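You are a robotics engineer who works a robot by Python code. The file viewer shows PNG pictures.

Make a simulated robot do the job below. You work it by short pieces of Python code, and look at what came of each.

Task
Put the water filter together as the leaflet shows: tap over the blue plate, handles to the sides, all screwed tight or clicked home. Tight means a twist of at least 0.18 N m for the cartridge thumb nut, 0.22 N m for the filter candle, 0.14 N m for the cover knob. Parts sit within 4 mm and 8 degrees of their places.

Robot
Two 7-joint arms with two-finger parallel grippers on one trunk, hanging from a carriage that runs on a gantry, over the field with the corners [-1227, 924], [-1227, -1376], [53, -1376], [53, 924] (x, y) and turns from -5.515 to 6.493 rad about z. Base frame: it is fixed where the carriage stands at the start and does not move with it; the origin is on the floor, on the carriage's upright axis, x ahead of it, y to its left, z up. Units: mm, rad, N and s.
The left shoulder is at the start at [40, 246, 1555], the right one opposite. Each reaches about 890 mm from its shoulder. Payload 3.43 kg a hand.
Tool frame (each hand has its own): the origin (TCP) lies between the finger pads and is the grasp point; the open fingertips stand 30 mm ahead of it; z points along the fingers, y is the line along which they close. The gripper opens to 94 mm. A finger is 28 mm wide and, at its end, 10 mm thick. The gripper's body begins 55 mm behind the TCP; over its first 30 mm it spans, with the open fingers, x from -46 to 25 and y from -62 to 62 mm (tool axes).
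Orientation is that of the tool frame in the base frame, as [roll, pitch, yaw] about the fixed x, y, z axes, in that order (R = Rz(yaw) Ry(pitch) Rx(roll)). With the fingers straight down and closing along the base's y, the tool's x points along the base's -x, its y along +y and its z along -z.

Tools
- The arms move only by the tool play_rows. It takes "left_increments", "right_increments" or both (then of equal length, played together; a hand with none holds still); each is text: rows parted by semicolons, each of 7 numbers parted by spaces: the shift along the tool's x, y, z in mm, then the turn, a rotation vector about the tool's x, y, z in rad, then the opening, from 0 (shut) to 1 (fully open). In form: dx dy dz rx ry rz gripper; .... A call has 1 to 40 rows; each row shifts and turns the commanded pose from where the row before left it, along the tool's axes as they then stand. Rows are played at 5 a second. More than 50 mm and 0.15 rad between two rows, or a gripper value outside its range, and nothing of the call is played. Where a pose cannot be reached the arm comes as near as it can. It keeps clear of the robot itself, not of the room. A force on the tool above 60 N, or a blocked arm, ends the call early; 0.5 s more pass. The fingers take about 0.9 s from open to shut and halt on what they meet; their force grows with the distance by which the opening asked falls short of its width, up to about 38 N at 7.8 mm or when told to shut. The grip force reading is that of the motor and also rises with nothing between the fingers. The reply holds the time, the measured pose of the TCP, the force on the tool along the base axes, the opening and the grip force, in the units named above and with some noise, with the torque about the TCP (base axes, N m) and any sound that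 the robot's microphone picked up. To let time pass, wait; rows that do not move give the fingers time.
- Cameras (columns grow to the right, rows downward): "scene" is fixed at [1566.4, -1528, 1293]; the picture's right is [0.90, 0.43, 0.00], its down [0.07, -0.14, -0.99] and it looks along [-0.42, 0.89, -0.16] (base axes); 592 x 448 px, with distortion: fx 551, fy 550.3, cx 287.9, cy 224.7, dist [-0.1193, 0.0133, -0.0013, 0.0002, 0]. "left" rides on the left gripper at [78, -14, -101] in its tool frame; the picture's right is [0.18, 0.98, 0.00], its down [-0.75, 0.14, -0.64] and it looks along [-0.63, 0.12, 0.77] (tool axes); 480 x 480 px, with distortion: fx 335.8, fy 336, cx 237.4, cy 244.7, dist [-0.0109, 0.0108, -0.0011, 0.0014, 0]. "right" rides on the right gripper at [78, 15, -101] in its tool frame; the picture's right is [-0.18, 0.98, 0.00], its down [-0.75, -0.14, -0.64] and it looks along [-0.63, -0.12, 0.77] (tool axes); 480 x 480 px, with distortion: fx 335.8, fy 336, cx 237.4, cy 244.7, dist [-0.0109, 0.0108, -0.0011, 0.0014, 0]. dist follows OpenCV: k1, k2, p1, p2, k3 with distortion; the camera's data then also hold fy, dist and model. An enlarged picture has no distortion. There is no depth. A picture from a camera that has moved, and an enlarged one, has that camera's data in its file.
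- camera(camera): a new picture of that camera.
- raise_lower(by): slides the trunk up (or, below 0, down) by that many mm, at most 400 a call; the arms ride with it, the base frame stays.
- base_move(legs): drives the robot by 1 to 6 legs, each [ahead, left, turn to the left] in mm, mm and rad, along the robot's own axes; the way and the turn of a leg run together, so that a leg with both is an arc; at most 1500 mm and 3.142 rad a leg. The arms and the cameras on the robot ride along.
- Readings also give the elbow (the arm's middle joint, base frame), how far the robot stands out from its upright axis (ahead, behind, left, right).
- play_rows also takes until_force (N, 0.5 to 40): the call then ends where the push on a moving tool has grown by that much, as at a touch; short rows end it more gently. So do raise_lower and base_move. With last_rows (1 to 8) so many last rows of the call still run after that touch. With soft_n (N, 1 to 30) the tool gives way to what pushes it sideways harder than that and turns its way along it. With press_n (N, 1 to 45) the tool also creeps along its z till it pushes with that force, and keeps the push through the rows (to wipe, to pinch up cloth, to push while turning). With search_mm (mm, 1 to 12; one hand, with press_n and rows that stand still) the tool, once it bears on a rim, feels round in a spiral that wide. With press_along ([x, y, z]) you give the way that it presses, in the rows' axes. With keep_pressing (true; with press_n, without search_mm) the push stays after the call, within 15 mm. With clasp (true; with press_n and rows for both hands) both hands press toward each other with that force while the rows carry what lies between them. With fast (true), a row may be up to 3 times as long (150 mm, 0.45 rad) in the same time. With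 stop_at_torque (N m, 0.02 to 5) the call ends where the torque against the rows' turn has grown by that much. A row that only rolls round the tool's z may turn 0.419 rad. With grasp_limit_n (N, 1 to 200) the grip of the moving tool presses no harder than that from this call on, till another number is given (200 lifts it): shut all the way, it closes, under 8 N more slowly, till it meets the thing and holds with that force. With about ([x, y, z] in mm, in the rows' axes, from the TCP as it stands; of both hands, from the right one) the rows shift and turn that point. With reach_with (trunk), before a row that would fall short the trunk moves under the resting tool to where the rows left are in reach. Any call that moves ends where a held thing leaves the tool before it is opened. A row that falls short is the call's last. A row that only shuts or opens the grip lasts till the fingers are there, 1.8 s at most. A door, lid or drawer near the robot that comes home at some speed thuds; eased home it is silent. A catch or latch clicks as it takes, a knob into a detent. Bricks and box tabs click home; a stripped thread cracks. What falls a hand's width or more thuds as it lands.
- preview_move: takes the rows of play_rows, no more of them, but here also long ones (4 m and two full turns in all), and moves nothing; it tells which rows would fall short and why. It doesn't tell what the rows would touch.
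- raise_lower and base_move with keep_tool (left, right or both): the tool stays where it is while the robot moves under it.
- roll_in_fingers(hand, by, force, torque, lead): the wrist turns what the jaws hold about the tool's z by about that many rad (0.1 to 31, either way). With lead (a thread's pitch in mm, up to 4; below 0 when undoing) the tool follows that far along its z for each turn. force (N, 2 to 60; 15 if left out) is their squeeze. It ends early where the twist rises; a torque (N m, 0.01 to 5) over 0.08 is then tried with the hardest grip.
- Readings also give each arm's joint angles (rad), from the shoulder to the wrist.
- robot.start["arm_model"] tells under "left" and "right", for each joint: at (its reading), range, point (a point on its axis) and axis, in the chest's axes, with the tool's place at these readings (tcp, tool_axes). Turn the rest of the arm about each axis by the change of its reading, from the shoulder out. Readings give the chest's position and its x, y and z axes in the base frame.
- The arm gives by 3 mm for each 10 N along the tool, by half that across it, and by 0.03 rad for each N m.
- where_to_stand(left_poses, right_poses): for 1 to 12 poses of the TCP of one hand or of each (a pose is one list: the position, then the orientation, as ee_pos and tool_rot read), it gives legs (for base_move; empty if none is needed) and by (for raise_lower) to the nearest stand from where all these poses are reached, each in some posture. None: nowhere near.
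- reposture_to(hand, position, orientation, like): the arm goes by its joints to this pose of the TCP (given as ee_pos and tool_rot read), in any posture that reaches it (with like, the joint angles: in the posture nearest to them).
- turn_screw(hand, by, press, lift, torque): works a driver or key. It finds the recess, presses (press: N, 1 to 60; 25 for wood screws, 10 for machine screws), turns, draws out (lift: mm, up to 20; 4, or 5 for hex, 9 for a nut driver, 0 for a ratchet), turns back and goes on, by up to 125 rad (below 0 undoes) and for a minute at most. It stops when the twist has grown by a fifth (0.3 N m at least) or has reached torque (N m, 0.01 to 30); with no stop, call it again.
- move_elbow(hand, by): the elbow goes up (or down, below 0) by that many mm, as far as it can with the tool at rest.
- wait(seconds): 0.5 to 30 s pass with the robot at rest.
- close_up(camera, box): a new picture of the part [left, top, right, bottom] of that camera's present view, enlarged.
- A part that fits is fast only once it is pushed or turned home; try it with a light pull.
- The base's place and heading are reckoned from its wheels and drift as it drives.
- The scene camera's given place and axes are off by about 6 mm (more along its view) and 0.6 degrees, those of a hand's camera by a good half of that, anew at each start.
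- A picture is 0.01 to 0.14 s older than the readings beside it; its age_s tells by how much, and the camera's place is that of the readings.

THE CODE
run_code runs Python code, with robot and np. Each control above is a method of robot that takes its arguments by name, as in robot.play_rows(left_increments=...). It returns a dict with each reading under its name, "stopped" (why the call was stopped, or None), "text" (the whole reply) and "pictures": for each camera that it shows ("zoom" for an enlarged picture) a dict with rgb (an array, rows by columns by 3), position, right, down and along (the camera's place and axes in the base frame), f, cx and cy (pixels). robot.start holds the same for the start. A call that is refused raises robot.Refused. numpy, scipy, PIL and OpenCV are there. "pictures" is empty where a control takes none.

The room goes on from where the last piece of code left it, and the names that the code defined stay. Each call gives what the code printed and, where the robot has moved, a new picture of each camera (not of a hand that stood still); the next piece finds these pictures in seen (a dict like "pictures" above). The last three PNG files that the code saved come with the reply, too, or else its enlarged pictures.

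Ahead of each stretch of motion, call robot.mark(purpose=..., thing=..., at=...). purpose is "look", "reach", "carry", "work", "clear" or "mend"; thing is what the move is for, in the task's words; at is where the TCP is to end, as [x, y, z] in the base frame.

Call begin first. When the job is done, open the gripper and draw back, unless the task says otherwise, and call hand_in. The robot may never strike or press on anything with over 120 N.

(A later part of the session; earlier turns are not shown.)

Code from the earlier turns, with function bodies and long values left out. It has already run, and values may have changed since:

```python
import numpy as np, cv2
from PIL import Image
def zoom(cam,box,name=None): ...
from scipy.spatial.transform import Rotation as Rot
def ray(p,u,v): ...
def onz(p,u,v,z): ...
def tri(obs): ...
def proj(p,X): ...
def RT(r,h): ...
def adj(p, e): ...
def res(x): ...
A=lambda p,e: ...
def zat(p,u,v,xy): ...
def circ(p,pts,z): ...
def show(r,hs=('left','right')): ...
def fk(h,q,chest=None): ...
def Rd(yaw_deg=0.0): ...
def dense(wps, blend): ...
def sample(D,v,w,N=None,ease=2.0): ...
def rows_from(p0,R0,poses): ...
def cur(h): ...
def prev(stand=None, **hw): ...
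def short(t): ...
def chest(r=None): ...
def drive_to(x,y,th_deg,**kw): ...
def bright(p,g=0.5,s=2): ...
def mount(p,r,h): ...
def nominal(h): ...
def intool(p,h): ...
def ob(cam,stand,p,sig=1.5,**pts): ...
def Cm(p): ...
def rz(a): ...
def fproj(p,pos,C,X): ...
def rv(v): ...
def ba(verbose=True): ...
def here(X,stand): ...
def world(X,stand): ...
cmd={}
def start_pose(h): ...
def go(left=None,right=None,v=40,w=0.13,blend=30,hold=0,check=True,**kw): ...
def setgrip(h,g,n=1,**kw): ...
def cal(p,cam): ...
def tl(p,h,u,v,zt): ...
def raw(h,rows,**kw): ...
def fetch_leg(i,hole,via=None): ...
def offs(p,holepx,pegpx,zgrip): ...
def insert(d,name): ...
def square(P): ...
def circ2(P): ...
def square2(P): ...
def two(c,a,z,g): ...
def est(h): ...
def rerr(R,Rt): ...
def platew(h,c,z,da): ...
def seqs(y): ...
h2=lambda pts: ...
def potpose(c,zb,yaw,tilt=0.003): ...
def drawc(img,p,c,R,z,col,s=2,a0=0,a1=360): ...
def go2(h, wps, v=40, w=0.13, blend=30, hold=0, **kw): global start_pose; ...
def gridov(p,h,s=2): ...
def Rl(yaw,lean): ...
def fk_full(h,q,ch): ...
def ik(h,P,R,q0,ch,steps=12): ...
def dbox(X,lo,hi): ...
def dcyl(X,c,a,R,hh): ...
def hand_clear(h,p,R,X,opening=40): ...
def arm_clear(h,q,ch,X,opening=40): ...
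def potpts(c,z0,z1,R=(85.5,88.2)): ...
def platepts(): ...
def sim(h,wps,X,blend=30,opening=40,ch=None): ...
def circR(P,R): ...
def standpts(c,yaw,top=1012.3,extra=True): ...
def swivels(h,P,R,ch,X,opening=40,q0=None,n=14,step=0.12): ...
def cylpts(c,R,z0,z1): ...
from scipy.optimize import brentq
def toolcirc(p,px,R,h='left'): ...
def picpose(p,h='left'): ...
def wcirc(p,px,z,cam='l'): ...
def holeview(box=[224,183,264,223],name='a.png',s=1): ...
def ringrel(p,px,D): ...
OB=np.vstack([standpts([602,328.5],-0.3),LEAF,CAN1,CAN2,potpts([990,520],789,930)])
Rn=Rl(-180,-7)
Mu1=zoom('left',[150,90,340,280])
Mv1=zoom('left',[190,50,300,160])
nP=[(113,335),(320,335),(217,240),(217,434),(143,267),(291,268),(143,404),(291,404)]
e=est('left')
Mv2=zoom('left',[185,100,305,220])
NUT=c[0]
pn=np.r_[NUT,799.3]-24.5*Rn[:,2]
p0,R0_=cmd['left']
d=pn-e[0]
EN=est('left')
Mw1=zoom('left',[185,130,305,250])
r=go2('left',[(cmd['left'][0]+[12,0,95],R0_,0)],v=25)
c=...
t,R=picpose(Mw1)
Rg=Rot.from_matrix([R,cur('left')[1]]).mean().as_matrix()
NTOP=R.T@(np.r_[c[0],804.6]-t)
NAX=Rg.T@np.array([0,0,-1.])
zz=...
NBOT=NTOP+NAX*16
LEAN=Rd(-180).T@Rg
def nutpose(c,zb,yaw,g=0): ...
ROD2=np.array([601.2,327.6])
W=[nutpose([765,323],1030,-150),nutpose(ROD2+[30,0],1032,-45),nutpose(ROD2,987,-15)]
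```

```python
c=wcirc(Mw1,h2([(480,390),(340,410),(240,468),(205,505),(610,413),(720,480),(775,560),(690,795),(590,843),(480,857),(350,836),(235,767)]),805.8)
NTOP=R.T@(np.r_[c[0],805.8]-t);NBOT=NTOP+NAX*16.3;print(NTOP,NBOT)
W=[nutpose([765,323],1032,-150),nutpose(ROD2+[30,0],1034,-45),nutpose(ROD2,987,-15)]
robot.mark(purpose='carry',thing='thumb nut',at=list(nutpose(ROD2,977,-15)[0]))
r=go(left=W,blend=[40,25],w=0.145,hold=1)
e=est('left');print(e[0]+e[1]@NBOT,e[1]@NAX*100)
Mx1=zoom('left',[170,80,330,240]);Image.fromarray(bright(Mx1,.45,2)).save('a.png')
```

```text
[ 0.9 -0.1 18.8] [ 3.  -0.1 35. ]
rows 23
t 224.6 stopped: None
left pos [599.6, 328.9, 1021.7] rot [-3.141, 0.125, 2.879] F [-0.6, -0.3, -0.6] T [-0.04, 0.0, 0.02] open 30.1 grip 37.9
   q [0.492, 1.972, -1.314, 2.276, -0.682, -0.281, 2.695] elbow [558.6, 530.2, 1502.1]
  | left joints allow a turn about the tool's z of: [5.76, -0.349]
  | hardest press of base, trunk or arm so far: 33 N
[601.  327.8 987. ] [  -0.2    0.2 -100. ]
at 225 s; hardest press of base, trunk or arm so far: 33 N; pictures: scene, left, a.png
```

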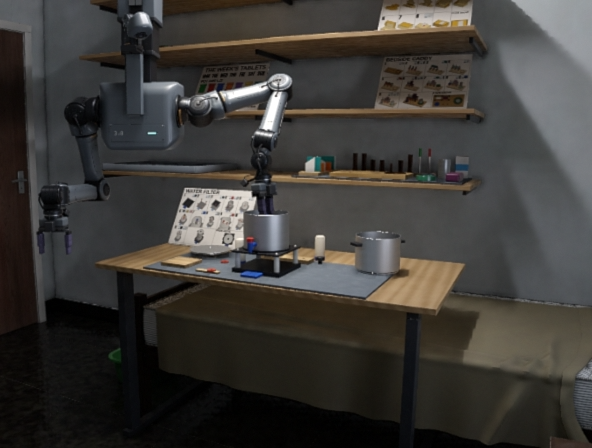

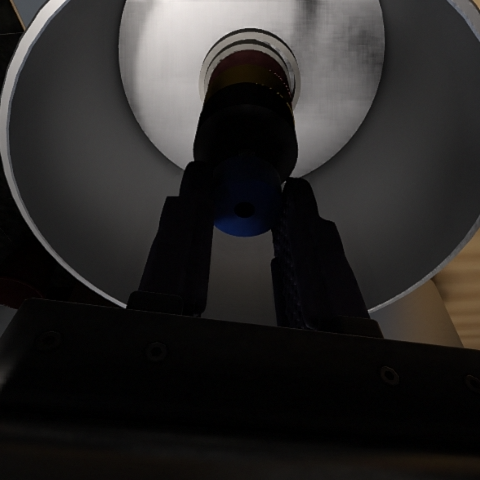

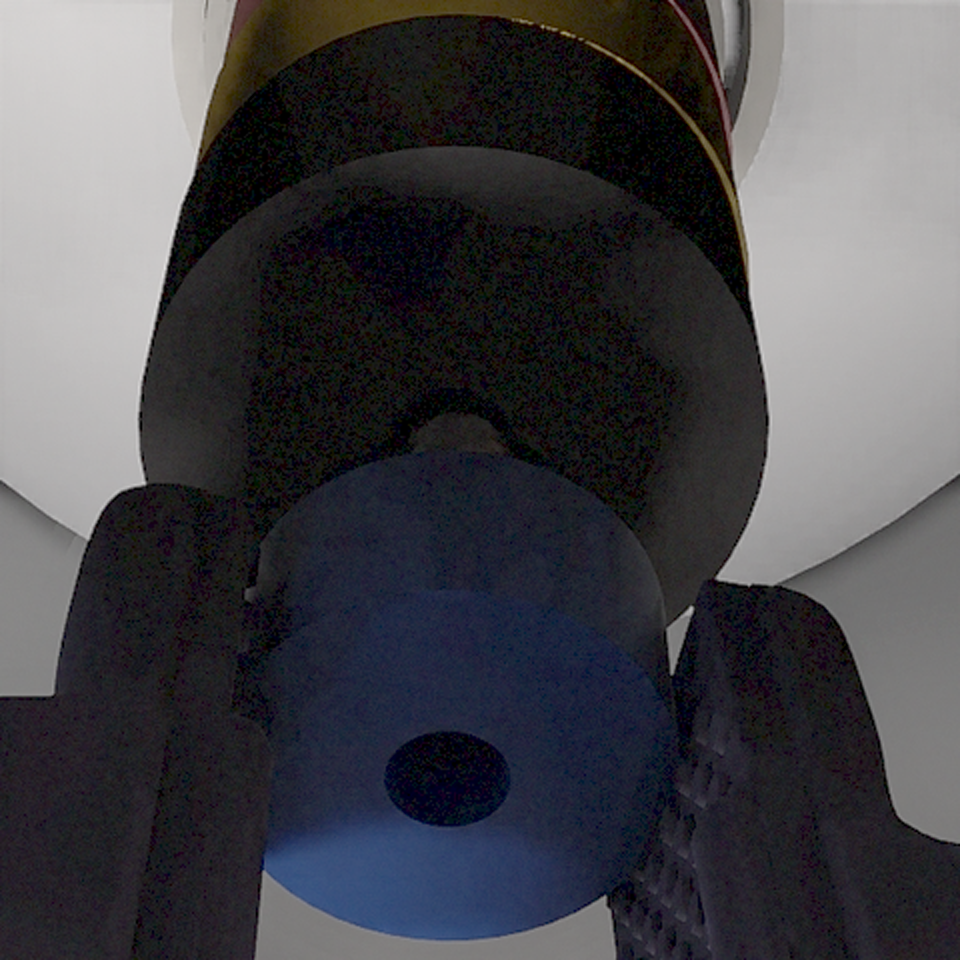

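```python
def wcircR(p,px,R,z0,z1,cam='l'):
    z=brentq(lambda z:wcirc(p,px,z,cam)[1]-R,z0,z1);c=wcirc(p,px,z,cam);return np.r_[c[0],z],c[2]
bu,_=wcircR(Mu1,h2([(163,545),(787,540),(480,282),(470,811),(270,350),(690,355),(240,730),(710,725)]),26,930,1000)
ru=onz(cal(Mu1,'l'),*h2([(482,678)])[0],bu[2]+14);rf=wcirc(Mu1,h2([(431,585),(529,585),(480,537)]),bu[2]);print(bu,ru,rf)
bx,er=wcircR(Mx1,h2([(139,410),(769,415),(460,146),(250,210),(665,215),(160,500),(735,565),(690,612),(175,290),(738,300)]),26,930,1000);print(bx,er)
print('root',wcirc(Mx1,h2([(412,450),(420,430),(458,413),(495,428),(504,448)]),bx[2]))
t,R=picpose(Mx1);m=t+R@NBOT;print(m,onz(cal(Mx1,'l'),*h2([(448,779)])[0],(t+R@NTOP)[2]),t+R@NTOP)
```

```text
[600.2 326.1 963.3] [600.1 326.6 977.3] (array([600.3, 326.6]), np.float64(4.138739070833039), np.float64(1.9453771926691843e-10))
[600.7 327.4 963.4] 0.6081301265838128
root (array([600.6, 327.6]), np.float64(3.8366646015527537), np.float64(0.03018436664321733))
[601.1 327.2 987.4] [ 600.8  327.2 1003.7] [ 601.1  327.1 1003.7]
at 225 s; hardest press of base, trunk or arm so far: 33 N; pictures: none, as the robot has not moved
```

```python
p0,R0_=cmd['left'];p1=p0+[-0.4,0.7,0]
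robot.mark(purpose='work',thing='thumb nut',at=list(p1+[0,0,-22]))
r=go2('left',[(p1+[0,0,-4],R0_,0),(p1+[0,0,-24],R0_,0)],v=3,blend=1.5,until_force=4)
e=est('left');print(e[0]+e[1]@NBOT,e[1]@NAX*100)
Mx2=zoom('left',[170,80,330,240]);Image.fromarray(bright(Mx2,.45,1)).save('b.png')
holeview([224,190,264,230])
```

```text
rows 11
t 226.5 stopped: stopped in row 7 (left hand): the force on the tool changed by as much as was asked; the commanded pose now lies on the row's line, as far along as the tool got
left pos [598.7, 326.9, 1012.5] rot [-3.141, 0.125, 2.877] F [0.1, 1.2, 0.7] T [0.03, -0.02, 0.03] open 30.1 grip 37.8
   q [0.483, 1.946, -1.328, 2.262, -0.665, -0.302, 2.688] elbow [565.2, 526.0, 1492.3]
  | left joints allow a turn about the tool's z of: [5.76, -0.349]
  | hardest press of base, trunk or arm so far: 33 N
  | stopped in row 7 (left hand): the force on the tool changed by as much as was asked; the commanded pose now lies on the row's line, as far along as the tool got
[599.7 326.4 976.9] [  -0.2    0.1 -100. ]
at 226 s; hardest press of base, trunk or arm so far: 33 N; pictures: scene, left, b.png, a.png
```

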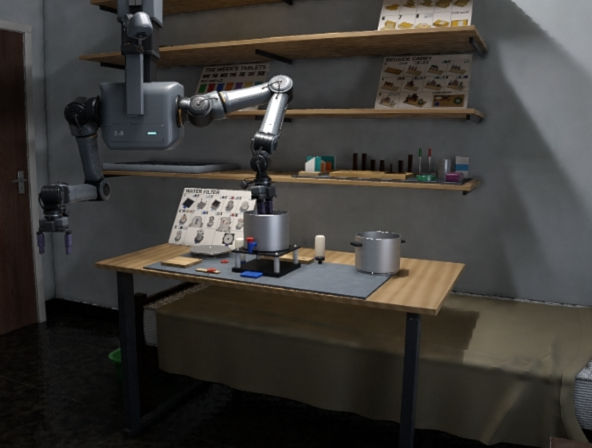

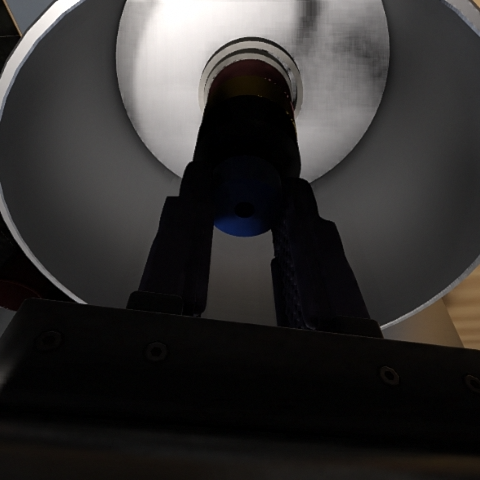

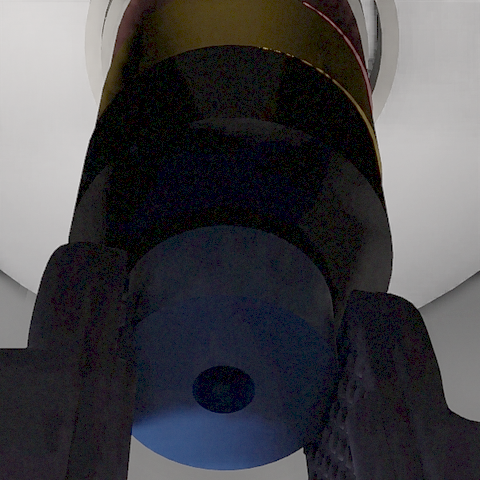

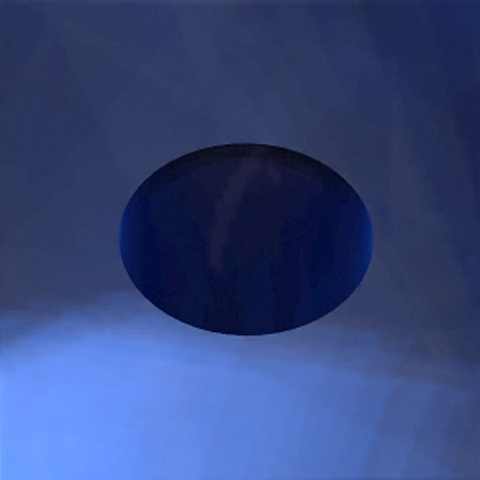

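```python
import inspect
p=robot.camera(camera='left')['pictures']['left']
Image.fromarray(cv2.resize(p['rgb'],None,fx=2,fy=2,interpolation=cv2.INTER_CUBIC)).save('a.png')
z=zoom('left',[180,130,320,270],'b.png')
s=robot.camera(camera='scene')['pictures']['scene'];Image.fromarray(cv2.resize(s['rgb'],None,fx=2,fy=2,interpolation=cv2.INTER_CUBIC)).save('c.png')
P,R=est('left');print(P,R,P+R@NBOT)
```

```text
[ 598.4  326.9 1012. ] [[-1.   0.3  0.1]
 [ 0.3  1.  -0. ]
 [-0.1 -0.  -1. ]] [599.7 326.4 976.9]
at 226 s; hardest press of base, trunk or arm so far: 33 N; pictures: a.png, b.png, c.png
```

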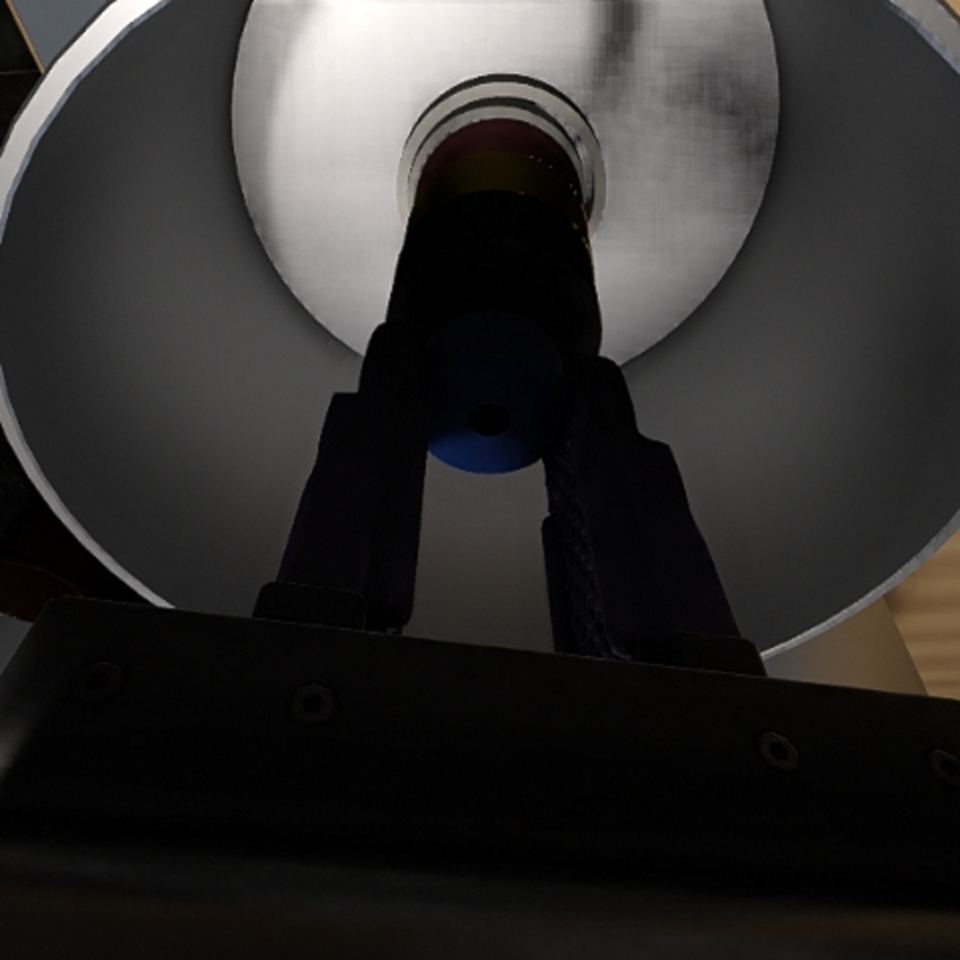

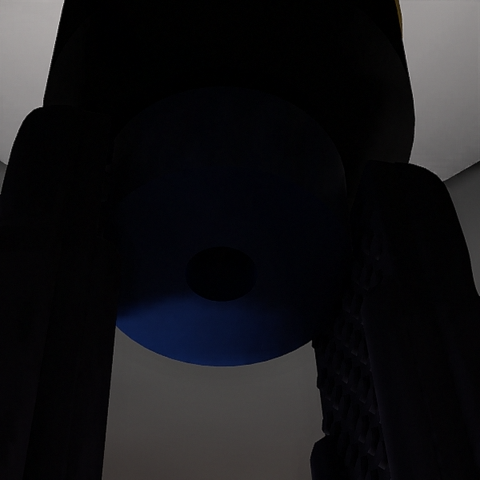

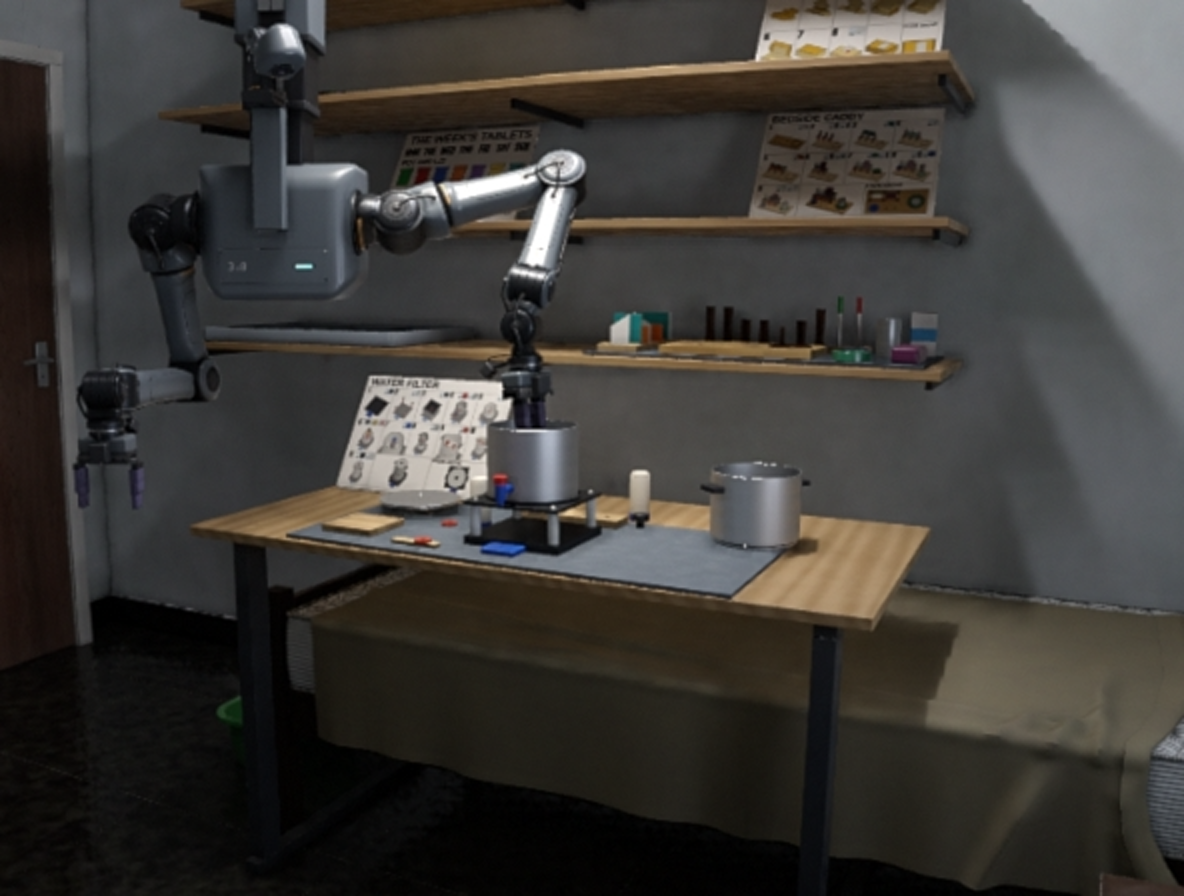

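```python
z=zoom('scene',[168,186,258,248]);Image.fromarray(cv2.resize(z['rgb'],None,fx=2,fy=2,interpolation=cv2.INTER_CUBIC)).save('a.png')
import glob,os
print(sorted(glob.glob('*.png')))
a=np.mean([zoom('left',[190,90,310,250])['rgb'].astype(float) for _ in range(4)],0)
a=np.clip(a/60,0,1)**0.6*255;Image.fromarray(cv2.resize(a.astype(np.uint8),None,fx=2,fy=2,interpolation=cv2.INTER_CUBIC)).save('b.png')
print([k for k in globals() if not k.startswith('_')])
```

```text
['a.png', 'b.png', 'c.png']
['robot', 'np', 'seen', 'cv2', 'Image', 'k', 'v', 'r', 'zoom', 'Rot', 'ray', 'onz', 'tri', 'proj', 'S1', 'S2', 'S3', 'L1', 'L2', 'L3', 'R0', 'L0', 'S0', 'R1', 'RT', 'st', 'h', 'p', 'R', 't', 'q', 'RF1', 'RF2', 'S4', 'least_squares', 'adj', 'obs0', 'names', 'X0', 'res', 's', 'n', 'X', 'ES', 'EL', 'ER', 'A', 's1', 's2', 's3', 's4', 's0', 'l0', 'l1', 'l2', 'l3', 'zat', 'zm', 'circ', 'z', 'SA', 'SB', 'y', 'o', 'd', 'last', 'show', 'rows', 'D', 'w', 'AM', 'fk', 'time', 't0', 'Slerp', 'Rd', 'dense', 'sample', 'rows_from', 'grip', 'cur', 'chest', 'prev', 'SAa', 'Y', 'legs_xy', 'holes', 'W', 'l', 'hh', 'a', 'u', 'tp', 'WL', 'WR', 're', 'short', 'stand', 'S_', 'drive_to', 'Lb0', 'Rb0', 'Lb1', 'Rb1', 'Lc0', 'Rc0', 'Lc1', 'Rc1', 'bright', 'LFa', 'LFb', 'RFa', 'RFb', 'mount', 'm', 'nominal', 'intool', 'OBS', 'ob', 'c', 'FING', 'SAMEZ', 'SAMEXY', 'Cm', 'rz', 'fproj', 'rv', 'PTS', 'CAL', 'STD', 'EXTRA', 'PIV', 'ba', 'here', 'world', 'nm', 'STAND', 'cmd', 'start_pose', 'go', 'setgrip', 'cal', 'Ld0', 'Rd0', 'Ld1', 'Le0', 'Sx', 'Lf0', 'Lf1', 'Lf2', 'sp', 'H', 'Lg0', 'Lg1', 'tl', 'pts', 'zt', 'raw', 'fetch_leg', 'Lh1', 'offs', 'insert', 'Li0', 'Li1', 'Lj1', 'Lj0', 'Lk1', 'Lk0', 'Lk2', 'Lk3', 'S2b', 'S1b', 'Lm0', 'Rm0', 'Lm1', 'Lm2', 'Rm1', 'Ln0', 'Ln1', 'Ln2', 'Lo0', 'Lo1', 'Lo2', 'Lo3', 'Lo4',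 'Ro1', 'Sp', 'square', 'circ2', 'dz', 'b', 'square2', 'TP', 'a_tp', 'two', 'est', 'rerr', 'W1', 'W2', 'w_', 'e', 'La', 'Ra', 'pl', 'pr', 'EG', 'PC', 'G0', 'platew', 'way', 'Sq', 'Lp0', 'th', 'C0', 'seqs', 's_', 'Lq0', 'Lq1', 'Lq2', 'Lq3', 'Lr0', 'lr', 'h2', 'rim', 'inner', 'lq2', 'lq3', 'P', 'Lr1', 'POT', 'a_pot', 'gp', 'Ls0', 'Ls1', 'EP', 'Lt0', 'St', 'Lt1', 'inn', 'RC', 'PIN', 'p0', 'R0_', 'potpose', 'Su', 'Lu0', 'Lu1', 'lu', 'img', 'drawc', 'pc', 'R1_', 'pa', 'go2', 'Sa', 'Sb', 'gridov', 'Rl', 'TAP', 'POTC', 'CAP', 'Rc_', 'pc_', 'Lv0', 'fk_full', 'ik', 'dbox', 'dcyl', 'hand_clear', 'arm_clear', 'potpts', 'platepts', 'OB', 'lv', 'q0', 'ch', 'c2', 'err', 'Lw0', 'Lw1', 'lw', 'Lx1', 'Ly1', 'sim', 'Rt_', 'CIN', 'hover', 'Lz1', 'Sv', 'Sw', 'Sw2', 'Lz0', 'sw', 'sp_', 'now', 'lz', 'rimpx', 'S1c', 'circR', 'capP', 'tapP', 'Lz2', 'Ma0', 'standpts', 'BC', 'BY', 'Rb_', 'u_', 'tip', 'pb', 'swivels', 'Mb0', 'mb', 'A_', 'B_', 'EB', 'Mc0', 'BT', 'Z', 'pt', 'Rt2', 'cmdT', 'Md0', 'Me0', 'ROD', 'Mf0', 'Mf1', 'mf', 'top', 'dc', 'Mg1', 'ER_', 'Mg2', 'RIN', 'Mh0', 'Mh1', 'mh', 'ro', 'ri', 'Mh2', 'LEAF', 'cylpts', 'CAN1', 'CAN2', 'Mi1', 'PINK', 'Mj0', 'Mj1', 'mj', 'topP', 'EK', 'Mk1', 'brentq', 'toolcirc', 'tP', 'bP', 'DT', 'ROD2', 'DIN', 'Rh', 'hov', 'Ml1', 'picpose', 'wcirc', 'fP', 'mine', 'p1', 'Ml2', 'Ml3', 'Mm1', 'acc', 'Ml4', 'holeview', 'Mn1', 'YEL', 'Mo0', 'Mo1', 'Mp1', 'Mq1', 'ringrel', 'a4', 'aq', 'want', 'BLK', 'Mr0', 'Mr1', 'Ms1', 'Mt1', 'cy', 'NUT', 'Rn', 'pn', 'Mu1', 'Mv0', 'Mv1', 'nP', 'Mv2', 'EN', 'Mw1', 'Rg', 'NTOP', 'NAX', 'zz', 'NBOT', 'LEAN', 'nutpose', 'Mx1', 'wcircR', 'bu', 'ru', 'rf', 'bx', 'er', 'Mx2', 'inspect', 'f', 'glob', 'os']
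at 226 s; hardest press of base, trunk or arm so far: 33 N; pictures: a.png, b.png
```

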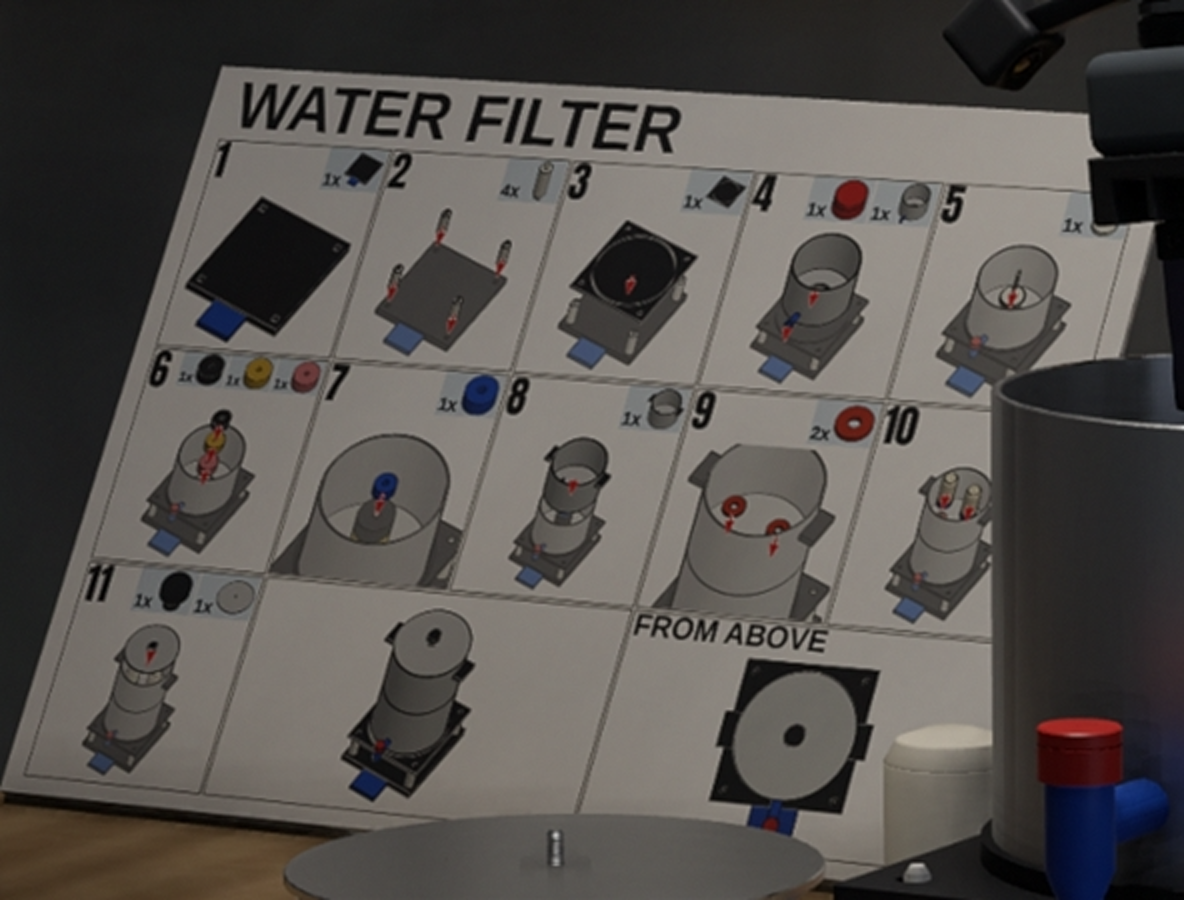

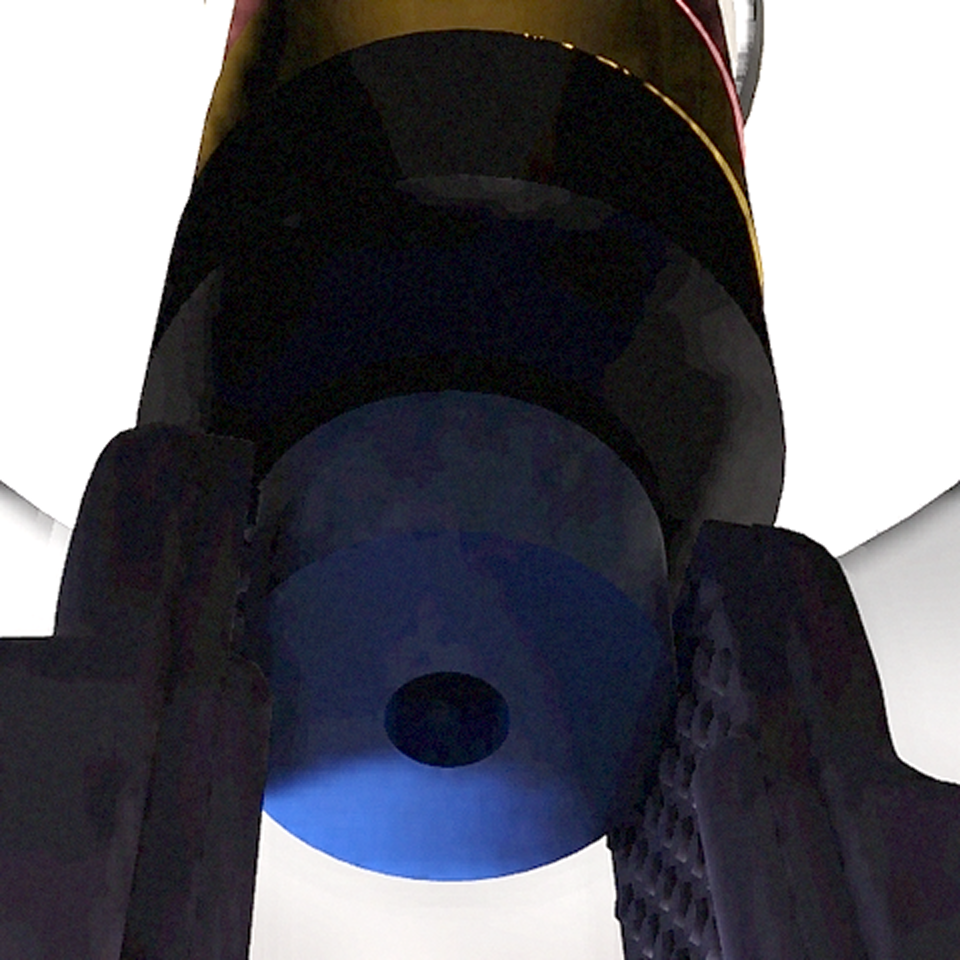

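```python
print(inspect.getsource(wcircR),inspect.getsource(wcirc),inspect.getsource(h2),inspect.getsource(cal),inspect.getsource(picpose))
zp=zoom('left',[190,90,310,250]);print(zp['rgb'].shape,zp['f'],zp['cx'],zp['cy'])
blk=[(140,400),(155,340),(200,260),(400,183),(460,175),(550,190),(660,235),(740,310),(775,375),(786,440),(778,500)]
nb=[(265,475),(330,420),(450,389),(560,415),(630,470),(660,530)]
nt=[(270,590),(340,550),(460,529),(560,555),(640,615),(610,835),(540,868),(450,881),(350,860),(266,795)]
hole=[(385,719),(447,672),(510,719),(447,768)]
zc=cal(zp,'l')
print('blk',wcirc(zc,h2(blk),963.4))
print('nb',wcirc(zc,h2(nb),977.0))
print('nt',wcirc(zc,h2(nt),993.5))
print('hole',wcirc(zc,h2(hole),993.5))
```

```text
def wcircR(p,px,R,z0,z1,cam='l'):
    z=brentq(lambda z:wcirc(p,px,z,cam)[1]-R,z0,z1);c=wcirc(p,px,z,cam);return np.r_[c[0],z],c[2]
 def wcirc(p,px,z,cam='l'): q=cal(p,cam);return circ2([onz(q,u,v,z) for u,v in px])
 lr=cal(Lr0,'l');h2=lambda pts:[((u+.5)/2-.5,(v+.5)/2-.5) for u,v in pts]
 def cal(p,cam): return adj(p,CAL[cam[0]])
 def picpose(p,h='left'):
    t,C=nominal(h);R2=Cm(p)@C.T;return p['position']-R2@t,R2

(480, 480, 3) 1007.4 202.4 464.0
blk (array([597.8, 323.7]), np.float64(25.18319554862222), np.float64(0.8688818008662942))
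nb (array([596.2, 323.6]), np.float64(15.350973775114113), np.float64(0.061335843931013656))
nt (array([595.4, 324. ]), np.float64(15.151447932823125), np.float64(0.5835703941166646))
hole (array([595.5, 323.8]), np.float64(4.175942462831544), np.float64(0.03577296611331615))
at 226 s; hardest press of base, trunk or arm so far: 33 N; pictures: 597_zoom.png
```

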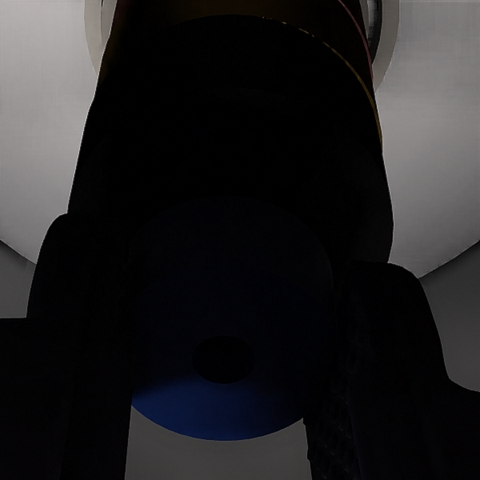

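```python
for nm,px,z in (('blk',blk[:2]+blk[3:],963.4),('blk',blk[:2]+blk[3:],960),('nb',nb,977.0),('nt',nt[:4]+nt[5:],993.5),('hole',hole,993.5)):
    print(nm,wcirc(zp,h2(px),z))
print(picpose(zp))
q=cal(zp,'l');img=np.array(Image.open('b.png')).copy()
def dr(c,Rr,z,col):
    for a_ in np.linspace(0,2*np.pi,90):
        u,v=proj(q,np.array([c[0]+Rr*np.cos(a_),c[1]+Rr*np.sin(a_),z]))[:2];cv2.circle(img,(int(2*u+.5),int(2*v+.5)),2,col,-1)
cb=wcirc(zp,h2(blk[:2]+blk[3:]),963.4);dr(cb[0],cb[1],963.4,(0,255,0))
cn=wcirc(zp,h2(nb),977);dr(cn[0],cn[1],977,(255,0,0))
Image.fromarray(img).save('a.png')
```

```text
blk (array([600.3, 326.7]), np.float64(25.789893238088027), np.float64(0.3159842585890331))
blk (array([602.7, 326.5]), np.float64(26.440622278243637), np.float64(0.3239571544470081))
nb (array([598.9, 326.4]), np.float64(15.84767206937354), np.float64(0.05747654808640412))
nt (array([598.5, 327. ]), np.float64(15.741018971529213), np.float64(0.5183344301263659))
hole (array([598.7, 326.5]), np.float64(4.322819368994371), np.float64(0.03315303328546193))
(array([ 598.1,  327. , 1011.5]), array([[-1. ,  0.3,  0.1],
       [ 0.3,  1. , -0. ],
       [-0.1, -0. , -1. ]]))
Traceback (most recent call last):
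  File "code129", line 8, in <module>
    cb=wcirc(zp,h2(blk[:2]+blk[3:]),963.4);dr(cb[0],cb[1],963.4,(0,255,0))
                                           ~~^^^^^^^^^^^^^^^^^^^^^^^^^^^^^
  File "code129", line 7, in dr
    u,v=proj(q,np.array([c[0]+Rr*np.cos(a_),c[1]+Rr*np.sin(a_),z]))[:2];cv2.circle(img,(int(2*u+.5),int(2*v+.5)),2,col,-1)
    ^^^
ValueError: not enough values to unpack (expected 2, got 1)
at 226 s; hardest press of base, trunk or arm so far: 33 N; pictures: none, as the robot has not moved
```

```python
P,R=est('left');b0=P+R@NBOT;print(b0)
cmd['left']=(P,Rd(np.radians(-15))@LEAN)
tgt=np.array([601.2,327.5])
robot.mark(purpose='carry',thing='cartridge thumb nut',at=list(map(float,nutpose(tgt,972,np.radians(-15))[0])))
r=go2('left',[nutpose(tgt,978.8,np.radians(-15))],v=1.5,hold=1)
P,R=est('left');print(P+R@NBOT)
def nutview(name='a.png'):
    zs=[zoom('left',[170,90,330,250]) for _ in range(4)]
    a=np.mean([z['rgb'].astype(float) for z in zs],0)
    a=np.clip(a/60,0,1)**0.6*255;Image.fromarray(cv2.resize(a.astype(np.uint8),None,fx=2,fy=2,interpolation=cv2.INTER_CUBIC)).save(name);return zs[-1]
zp=nutview()
```

```text
[599.7 326.4 976.9]
rows 5
t 227.5 stopped: None
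left pos [599.0, 328.4, 1014.2] rot [-3.141, 0.125, 2.877] F [-0.5, -1.2, -0.3] T [0.01, 0.0, 0.0] open 30.1 grip 37.6
   q [0.485, 1.955, -1.326, 2.26, -0.665, -0.293, 2.684] elbow [563.4, 527.9, 1493.4]
  | left joints allow a turn about the tool's z of: [5.76, -0.349]
  | hardest press of base, trunk or arm so far: 33 N
[601.2 328.  979. ]
at 228 s; hardest press of base, trunk or arm so far: 33 N; pictures: scene, a.png
```

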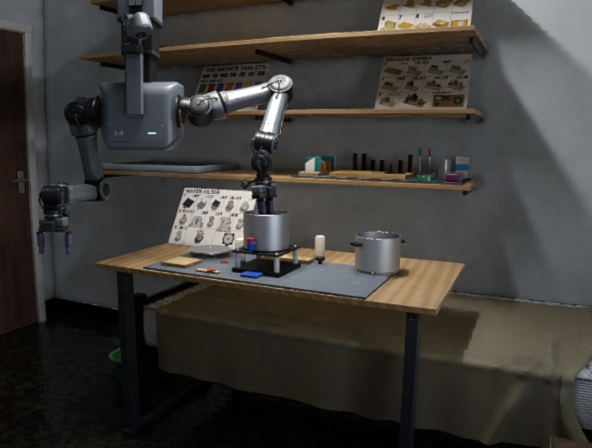

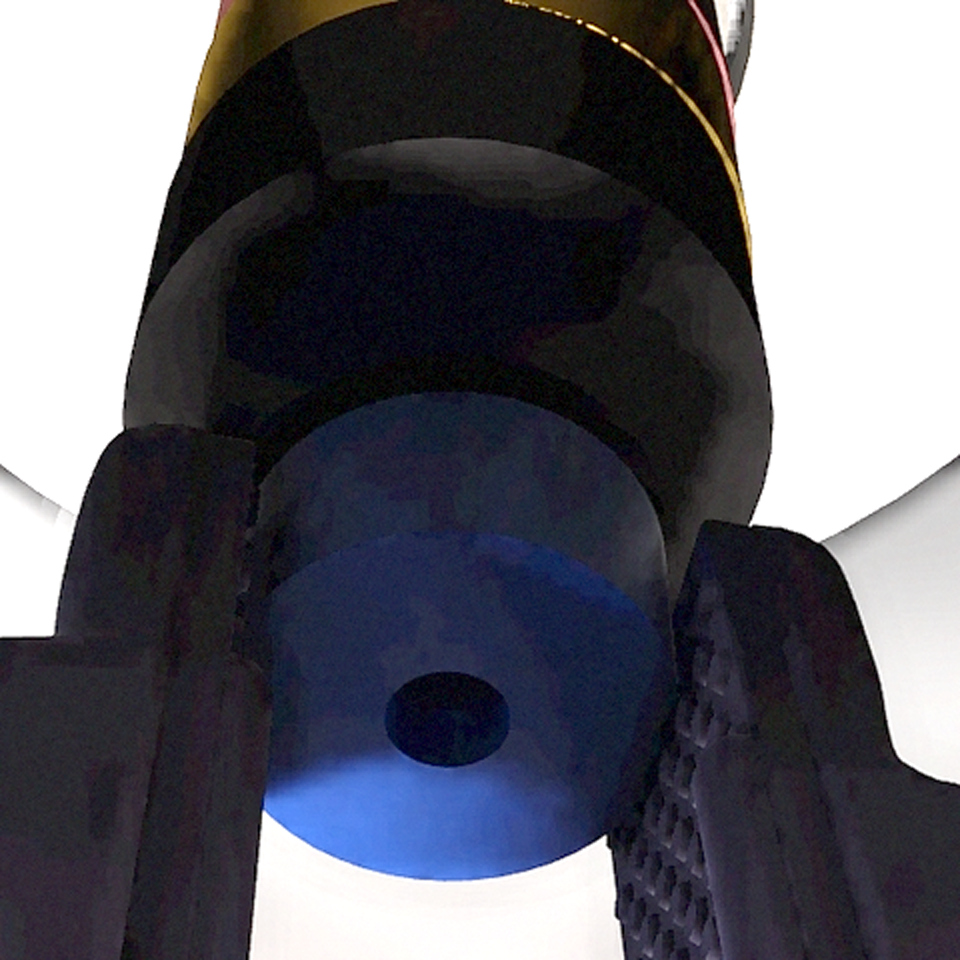

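```python
blk=[(124,410),(140,325),(185,250),(260,185),(345,152),(450,137),(560,158),(650,203),(720,272),(760,345),(773,420),(760,500)]
print(picpose(zp)[0]+picpose(zp)[1]@NBOT)
for nm,px,z in (('blk',blk,963.4),('blk',blk,962.4),('nb',nb,979.0),('hole',hole,995.5)):
    print(nm,wcirc(zp,h2(px),z))
print(wcircR(zp,h2(blk),26,940,980),wcircR(zp,h2(nb),16,960,990))
```

```text
[602.  328.1 978.9]
blk (array([601.3, 327.6]), np.float64(25.770496942200563), np.float64(0.22512258010218034))
blk (array([601.9, 327.5]), np.float64(25.958534288831057), np.float64(0.22676521248066805))
nb (array([601.8, 328.1]), np.float64(15.92244833351235), np.float64(0.057975773649207696))
hole (array([601.6, 328.2]), np.float64(4.3515354039263645), np.float64(0.03673878573501366))
(array([602.1, 327.5, 962.2]), np.float64(0.22712744328432422)) (array([602.3, 328.1, 978.4]), np.float64(0.05825814968988574))
at 228 s; hardest press of base, trunk or arm so far: 33 N; pictures: none, as the robot has not moved
```

```python
tgt=np.array([601.1,327.3])
r=go2('left',[nutpose(tgt,968,np.radians(-15))],v=1.2,until_force=4)
P,R=est('left');print(P+R@NBOT)
zp=nutview()
```

```text
rows 12
t 229.2 stopped: stopped in row 6 (left hand): the force on the tool changed by as much as was asked; the commanded pose now lies on the row's line, as far along as the tool got
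left pos [601.5, 327.5, 1013.0] rot [-3.141, 0.125, 2.877] F [0.4, 0.0, 0.8] T [0.01, 0.01, -0.02] open 30.1 grip 38.0
   q [0.483, 1.946, -1.325, 2.253, -0.665, -0.293, 2.683] elbow [565.5, 527.5, 1490.1]
  | left joints allow a turn about the tool's z of: [5.76, -0.349]
  | hardest press of base, trunk or arm so far: 33 N
  | stopped in row 6 (left hand): the force on the tool changed by as much as was asked; the commanded pose now lies on the row's line, as far along as the tool got
[602.5 327.2 977.4]
at 229 s; hardest press of base, trunk or arm so far: 33 N; pictures: scene, a.png
```

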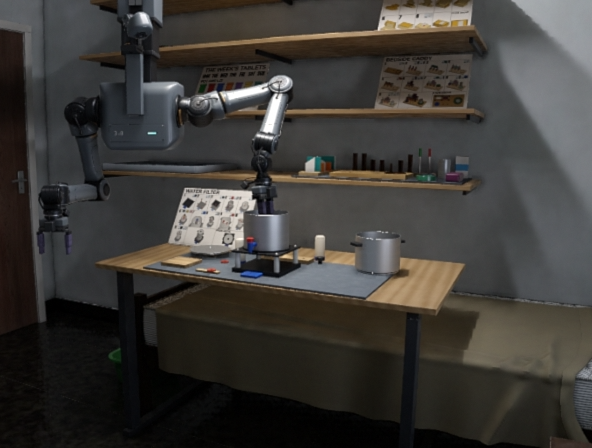

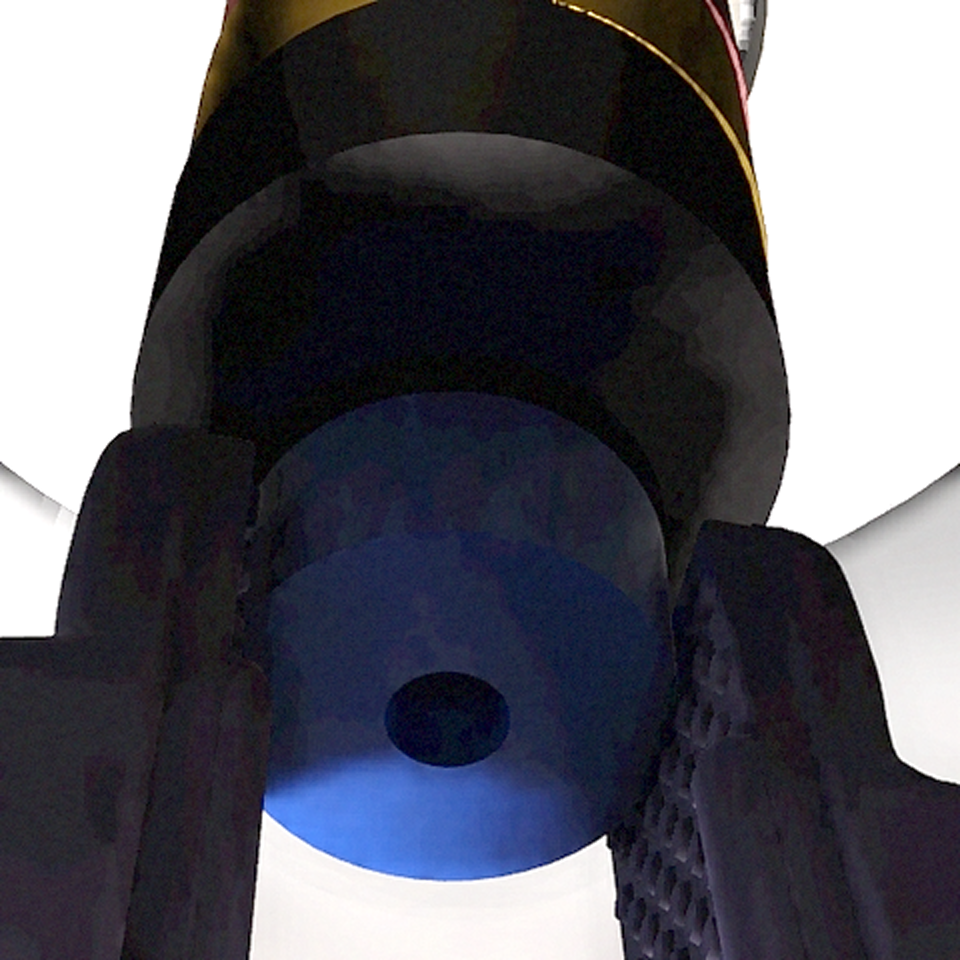

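```python
blk=[(131,410),(145,330),(190,250),(265,185),(350,149),(455,131),(570,152),(665,200),(735,268),(778,345),(790,420),(775,500)]
print(picpose(zp)[0]+picpose(zp)[1]@NBOT)
for nm,px,z in (('blk',blk,963.4),('blk',blk,962.4),('nb',nb,977.4),('hole',hole,993.9)):
    print(nm,wcirc(zp,h2(px),z))
print(wcircR(zp,h2(blk),26,940,980),wcircR(zp,h2(nb),16,960,990))
for i in range(4):
    p=robot.camera(camera='left')['pictures']['left'];P,R=picpose(p);print(P+R@NBOT)
```

```text
[602.3 327.3 977. ]
blk (array([600.3, 327.7]), np.float64(25.76096837063967), np.float64(0.21629821887672662))
blk (array([601. , 327.7]), np.float64(25.951578718300773), np.float64(0.2178986508954246))
nb (array([601.9, 327.3]), np.float64(15.88331301628462), np.float64(0.05784079192638103))
hole (array([601.7, 327.4]), np.float64(4.339253287709171), np.float64(0.03668829429258569))
(array([601.2, 327.7, 962.1]), np.float64(0.21830521313141915)) (array([602.5, 327.2, 976.5]), np.float64(0.05826572013289244))
[602.3 327.3 977. ]
[602.3 327.3 977. ]
[602.3 327.3 977. ]
[602.3 327.3 977. ]
at 229 s; hardest press of base, trunk or arm so far: 33 N; pictures: none, as the robot has not moved
```

```python
P,R=est('left')
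ax=R.T@np.array([0,0,-1.]);print(ax,NAX)
def turnrows(n,ax,shift_w=(0,0,0),R=None,step=0.148,ns=3,g=0):
    rows=[];Rc=R.copy()
    for i in range(n):
        d=Rc.T@np.array(shift_w,float)/ns if i<ns else np.zeros(3)
        rows.append('%.3f %.3f %.3f %.5f %.5f %.5f %g'%(*d,*(ax*step),g));Rc=Rc@Rot.from_rotvec(ax*step).as_matrix()
    return ';'.join(rows)
rows=turnrows(12,ax,(-1.2,0.4,0),R)
robot.mark(purpose='work',thing='cartridge thumb nut',at=list(map(float,nutpose((601.1,327.6),976,np.radians(-117))[0])))
r=raw('left',rows,press_n=5,press_along=list(map(float,ax)),about=list(map(float,NBOT)),stop_at_torque=0.25)
P,R=est('left');print(P+R@NBOT,R@ax)
zp=nutview()
```

```text
[0.1 0.  1. ] [0.1 0.  1. ]
t 232.0 stopped: None
left pos [602.1, 329.3, 1003.9] rot [-3.14, 0.125, 1.102] F [-0.4, 1.7, 5.4] T [0.01, 0.04, 0.02] open 30.1 grip 38.1
   q [0.307, 1.965, -1.253, 2.142, -0.508, -0.009, 0.85] elbow [570.7, 508.7, 1503.3]
  | left joints allow a turn about the tool's z of: [4.014, -2.094]
  | hardest press of base, trunk or arm so far: 33 N
[601.  328.3 967.6] [ 0.  0. -1.]
at 232 s; hardest press of base, trunk or arm so far: 33 N; pictures: scene, left, a.png
```

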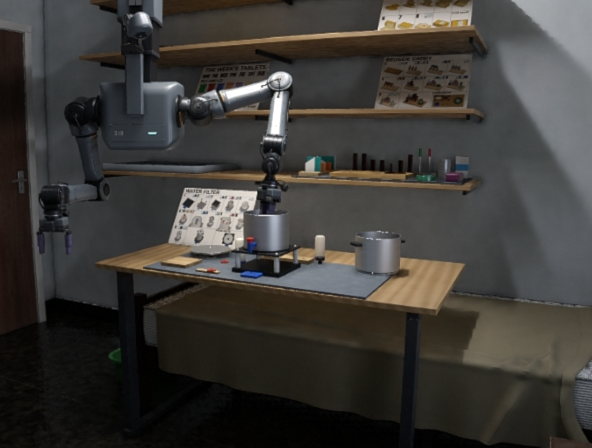

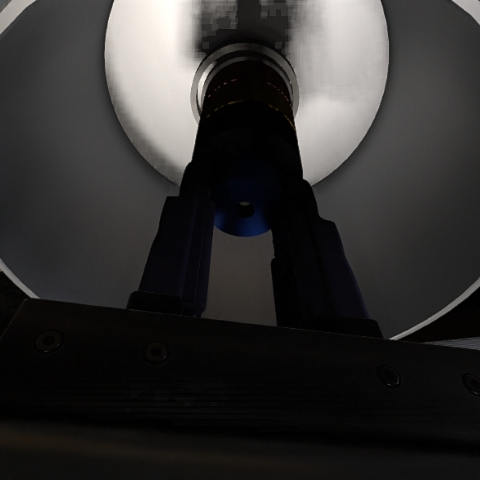

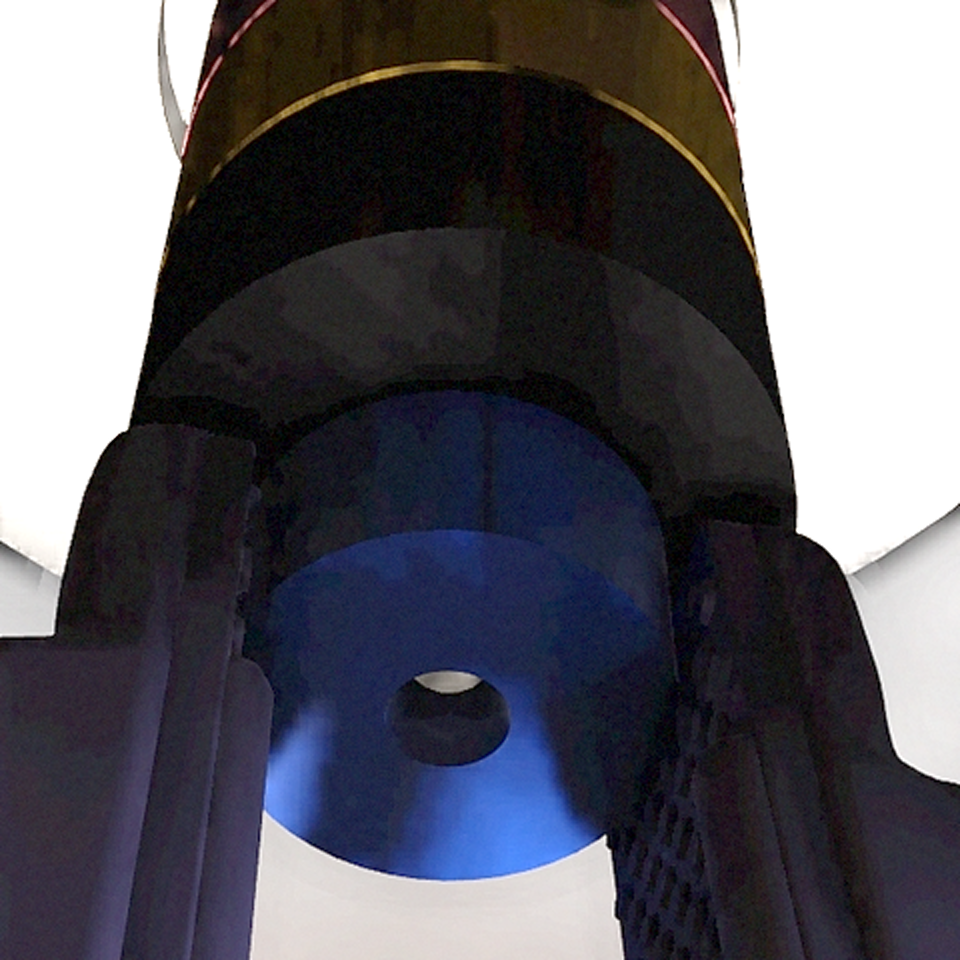

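```python
ax=R.T@np.array([0,0,-1.])
rows=turnrows(25,ax,(0.2,-0.5,0),R)
robot.mark(purpose='work',thing='cartridge thumb nut',at=list(map(float,nutpose((601.1,327.6),966,np.radians(-329))[0])))
r=raw('left',rows,press_n=6,press_along=list(map(float,ax)),about=list(map(float,NBOT)),stop_at_torque=0.25)
P,R=est('left');print(P+R@NBOT,R@ax)
zp=nutview()
```

```text
t 237.6 stopped: None
left pos [600.8, 326.9, 1002.3] rot [-3.138, 0.125, -2.601] F [0.1, 1.5, 5.1] T [0.04, -0.01, 0.03] open 30.1 grip 37.7
   q [-0.089, 1.96, -0.862, 2.225, -0.628, -0.272, -2.642] elbow [593.9, 464.7, 1506.9]
  | left joints allow a turn about the tool's z of: [0.349, -5.585]
  | hardest press of base, trunk or arm so far: 33 N
[601.9 327.4 966.8] [ 0. -0. -1.]
at 238 s; hardest press of base, trunk or arm so far: 33 N; pictures: scene, left, a.png
```

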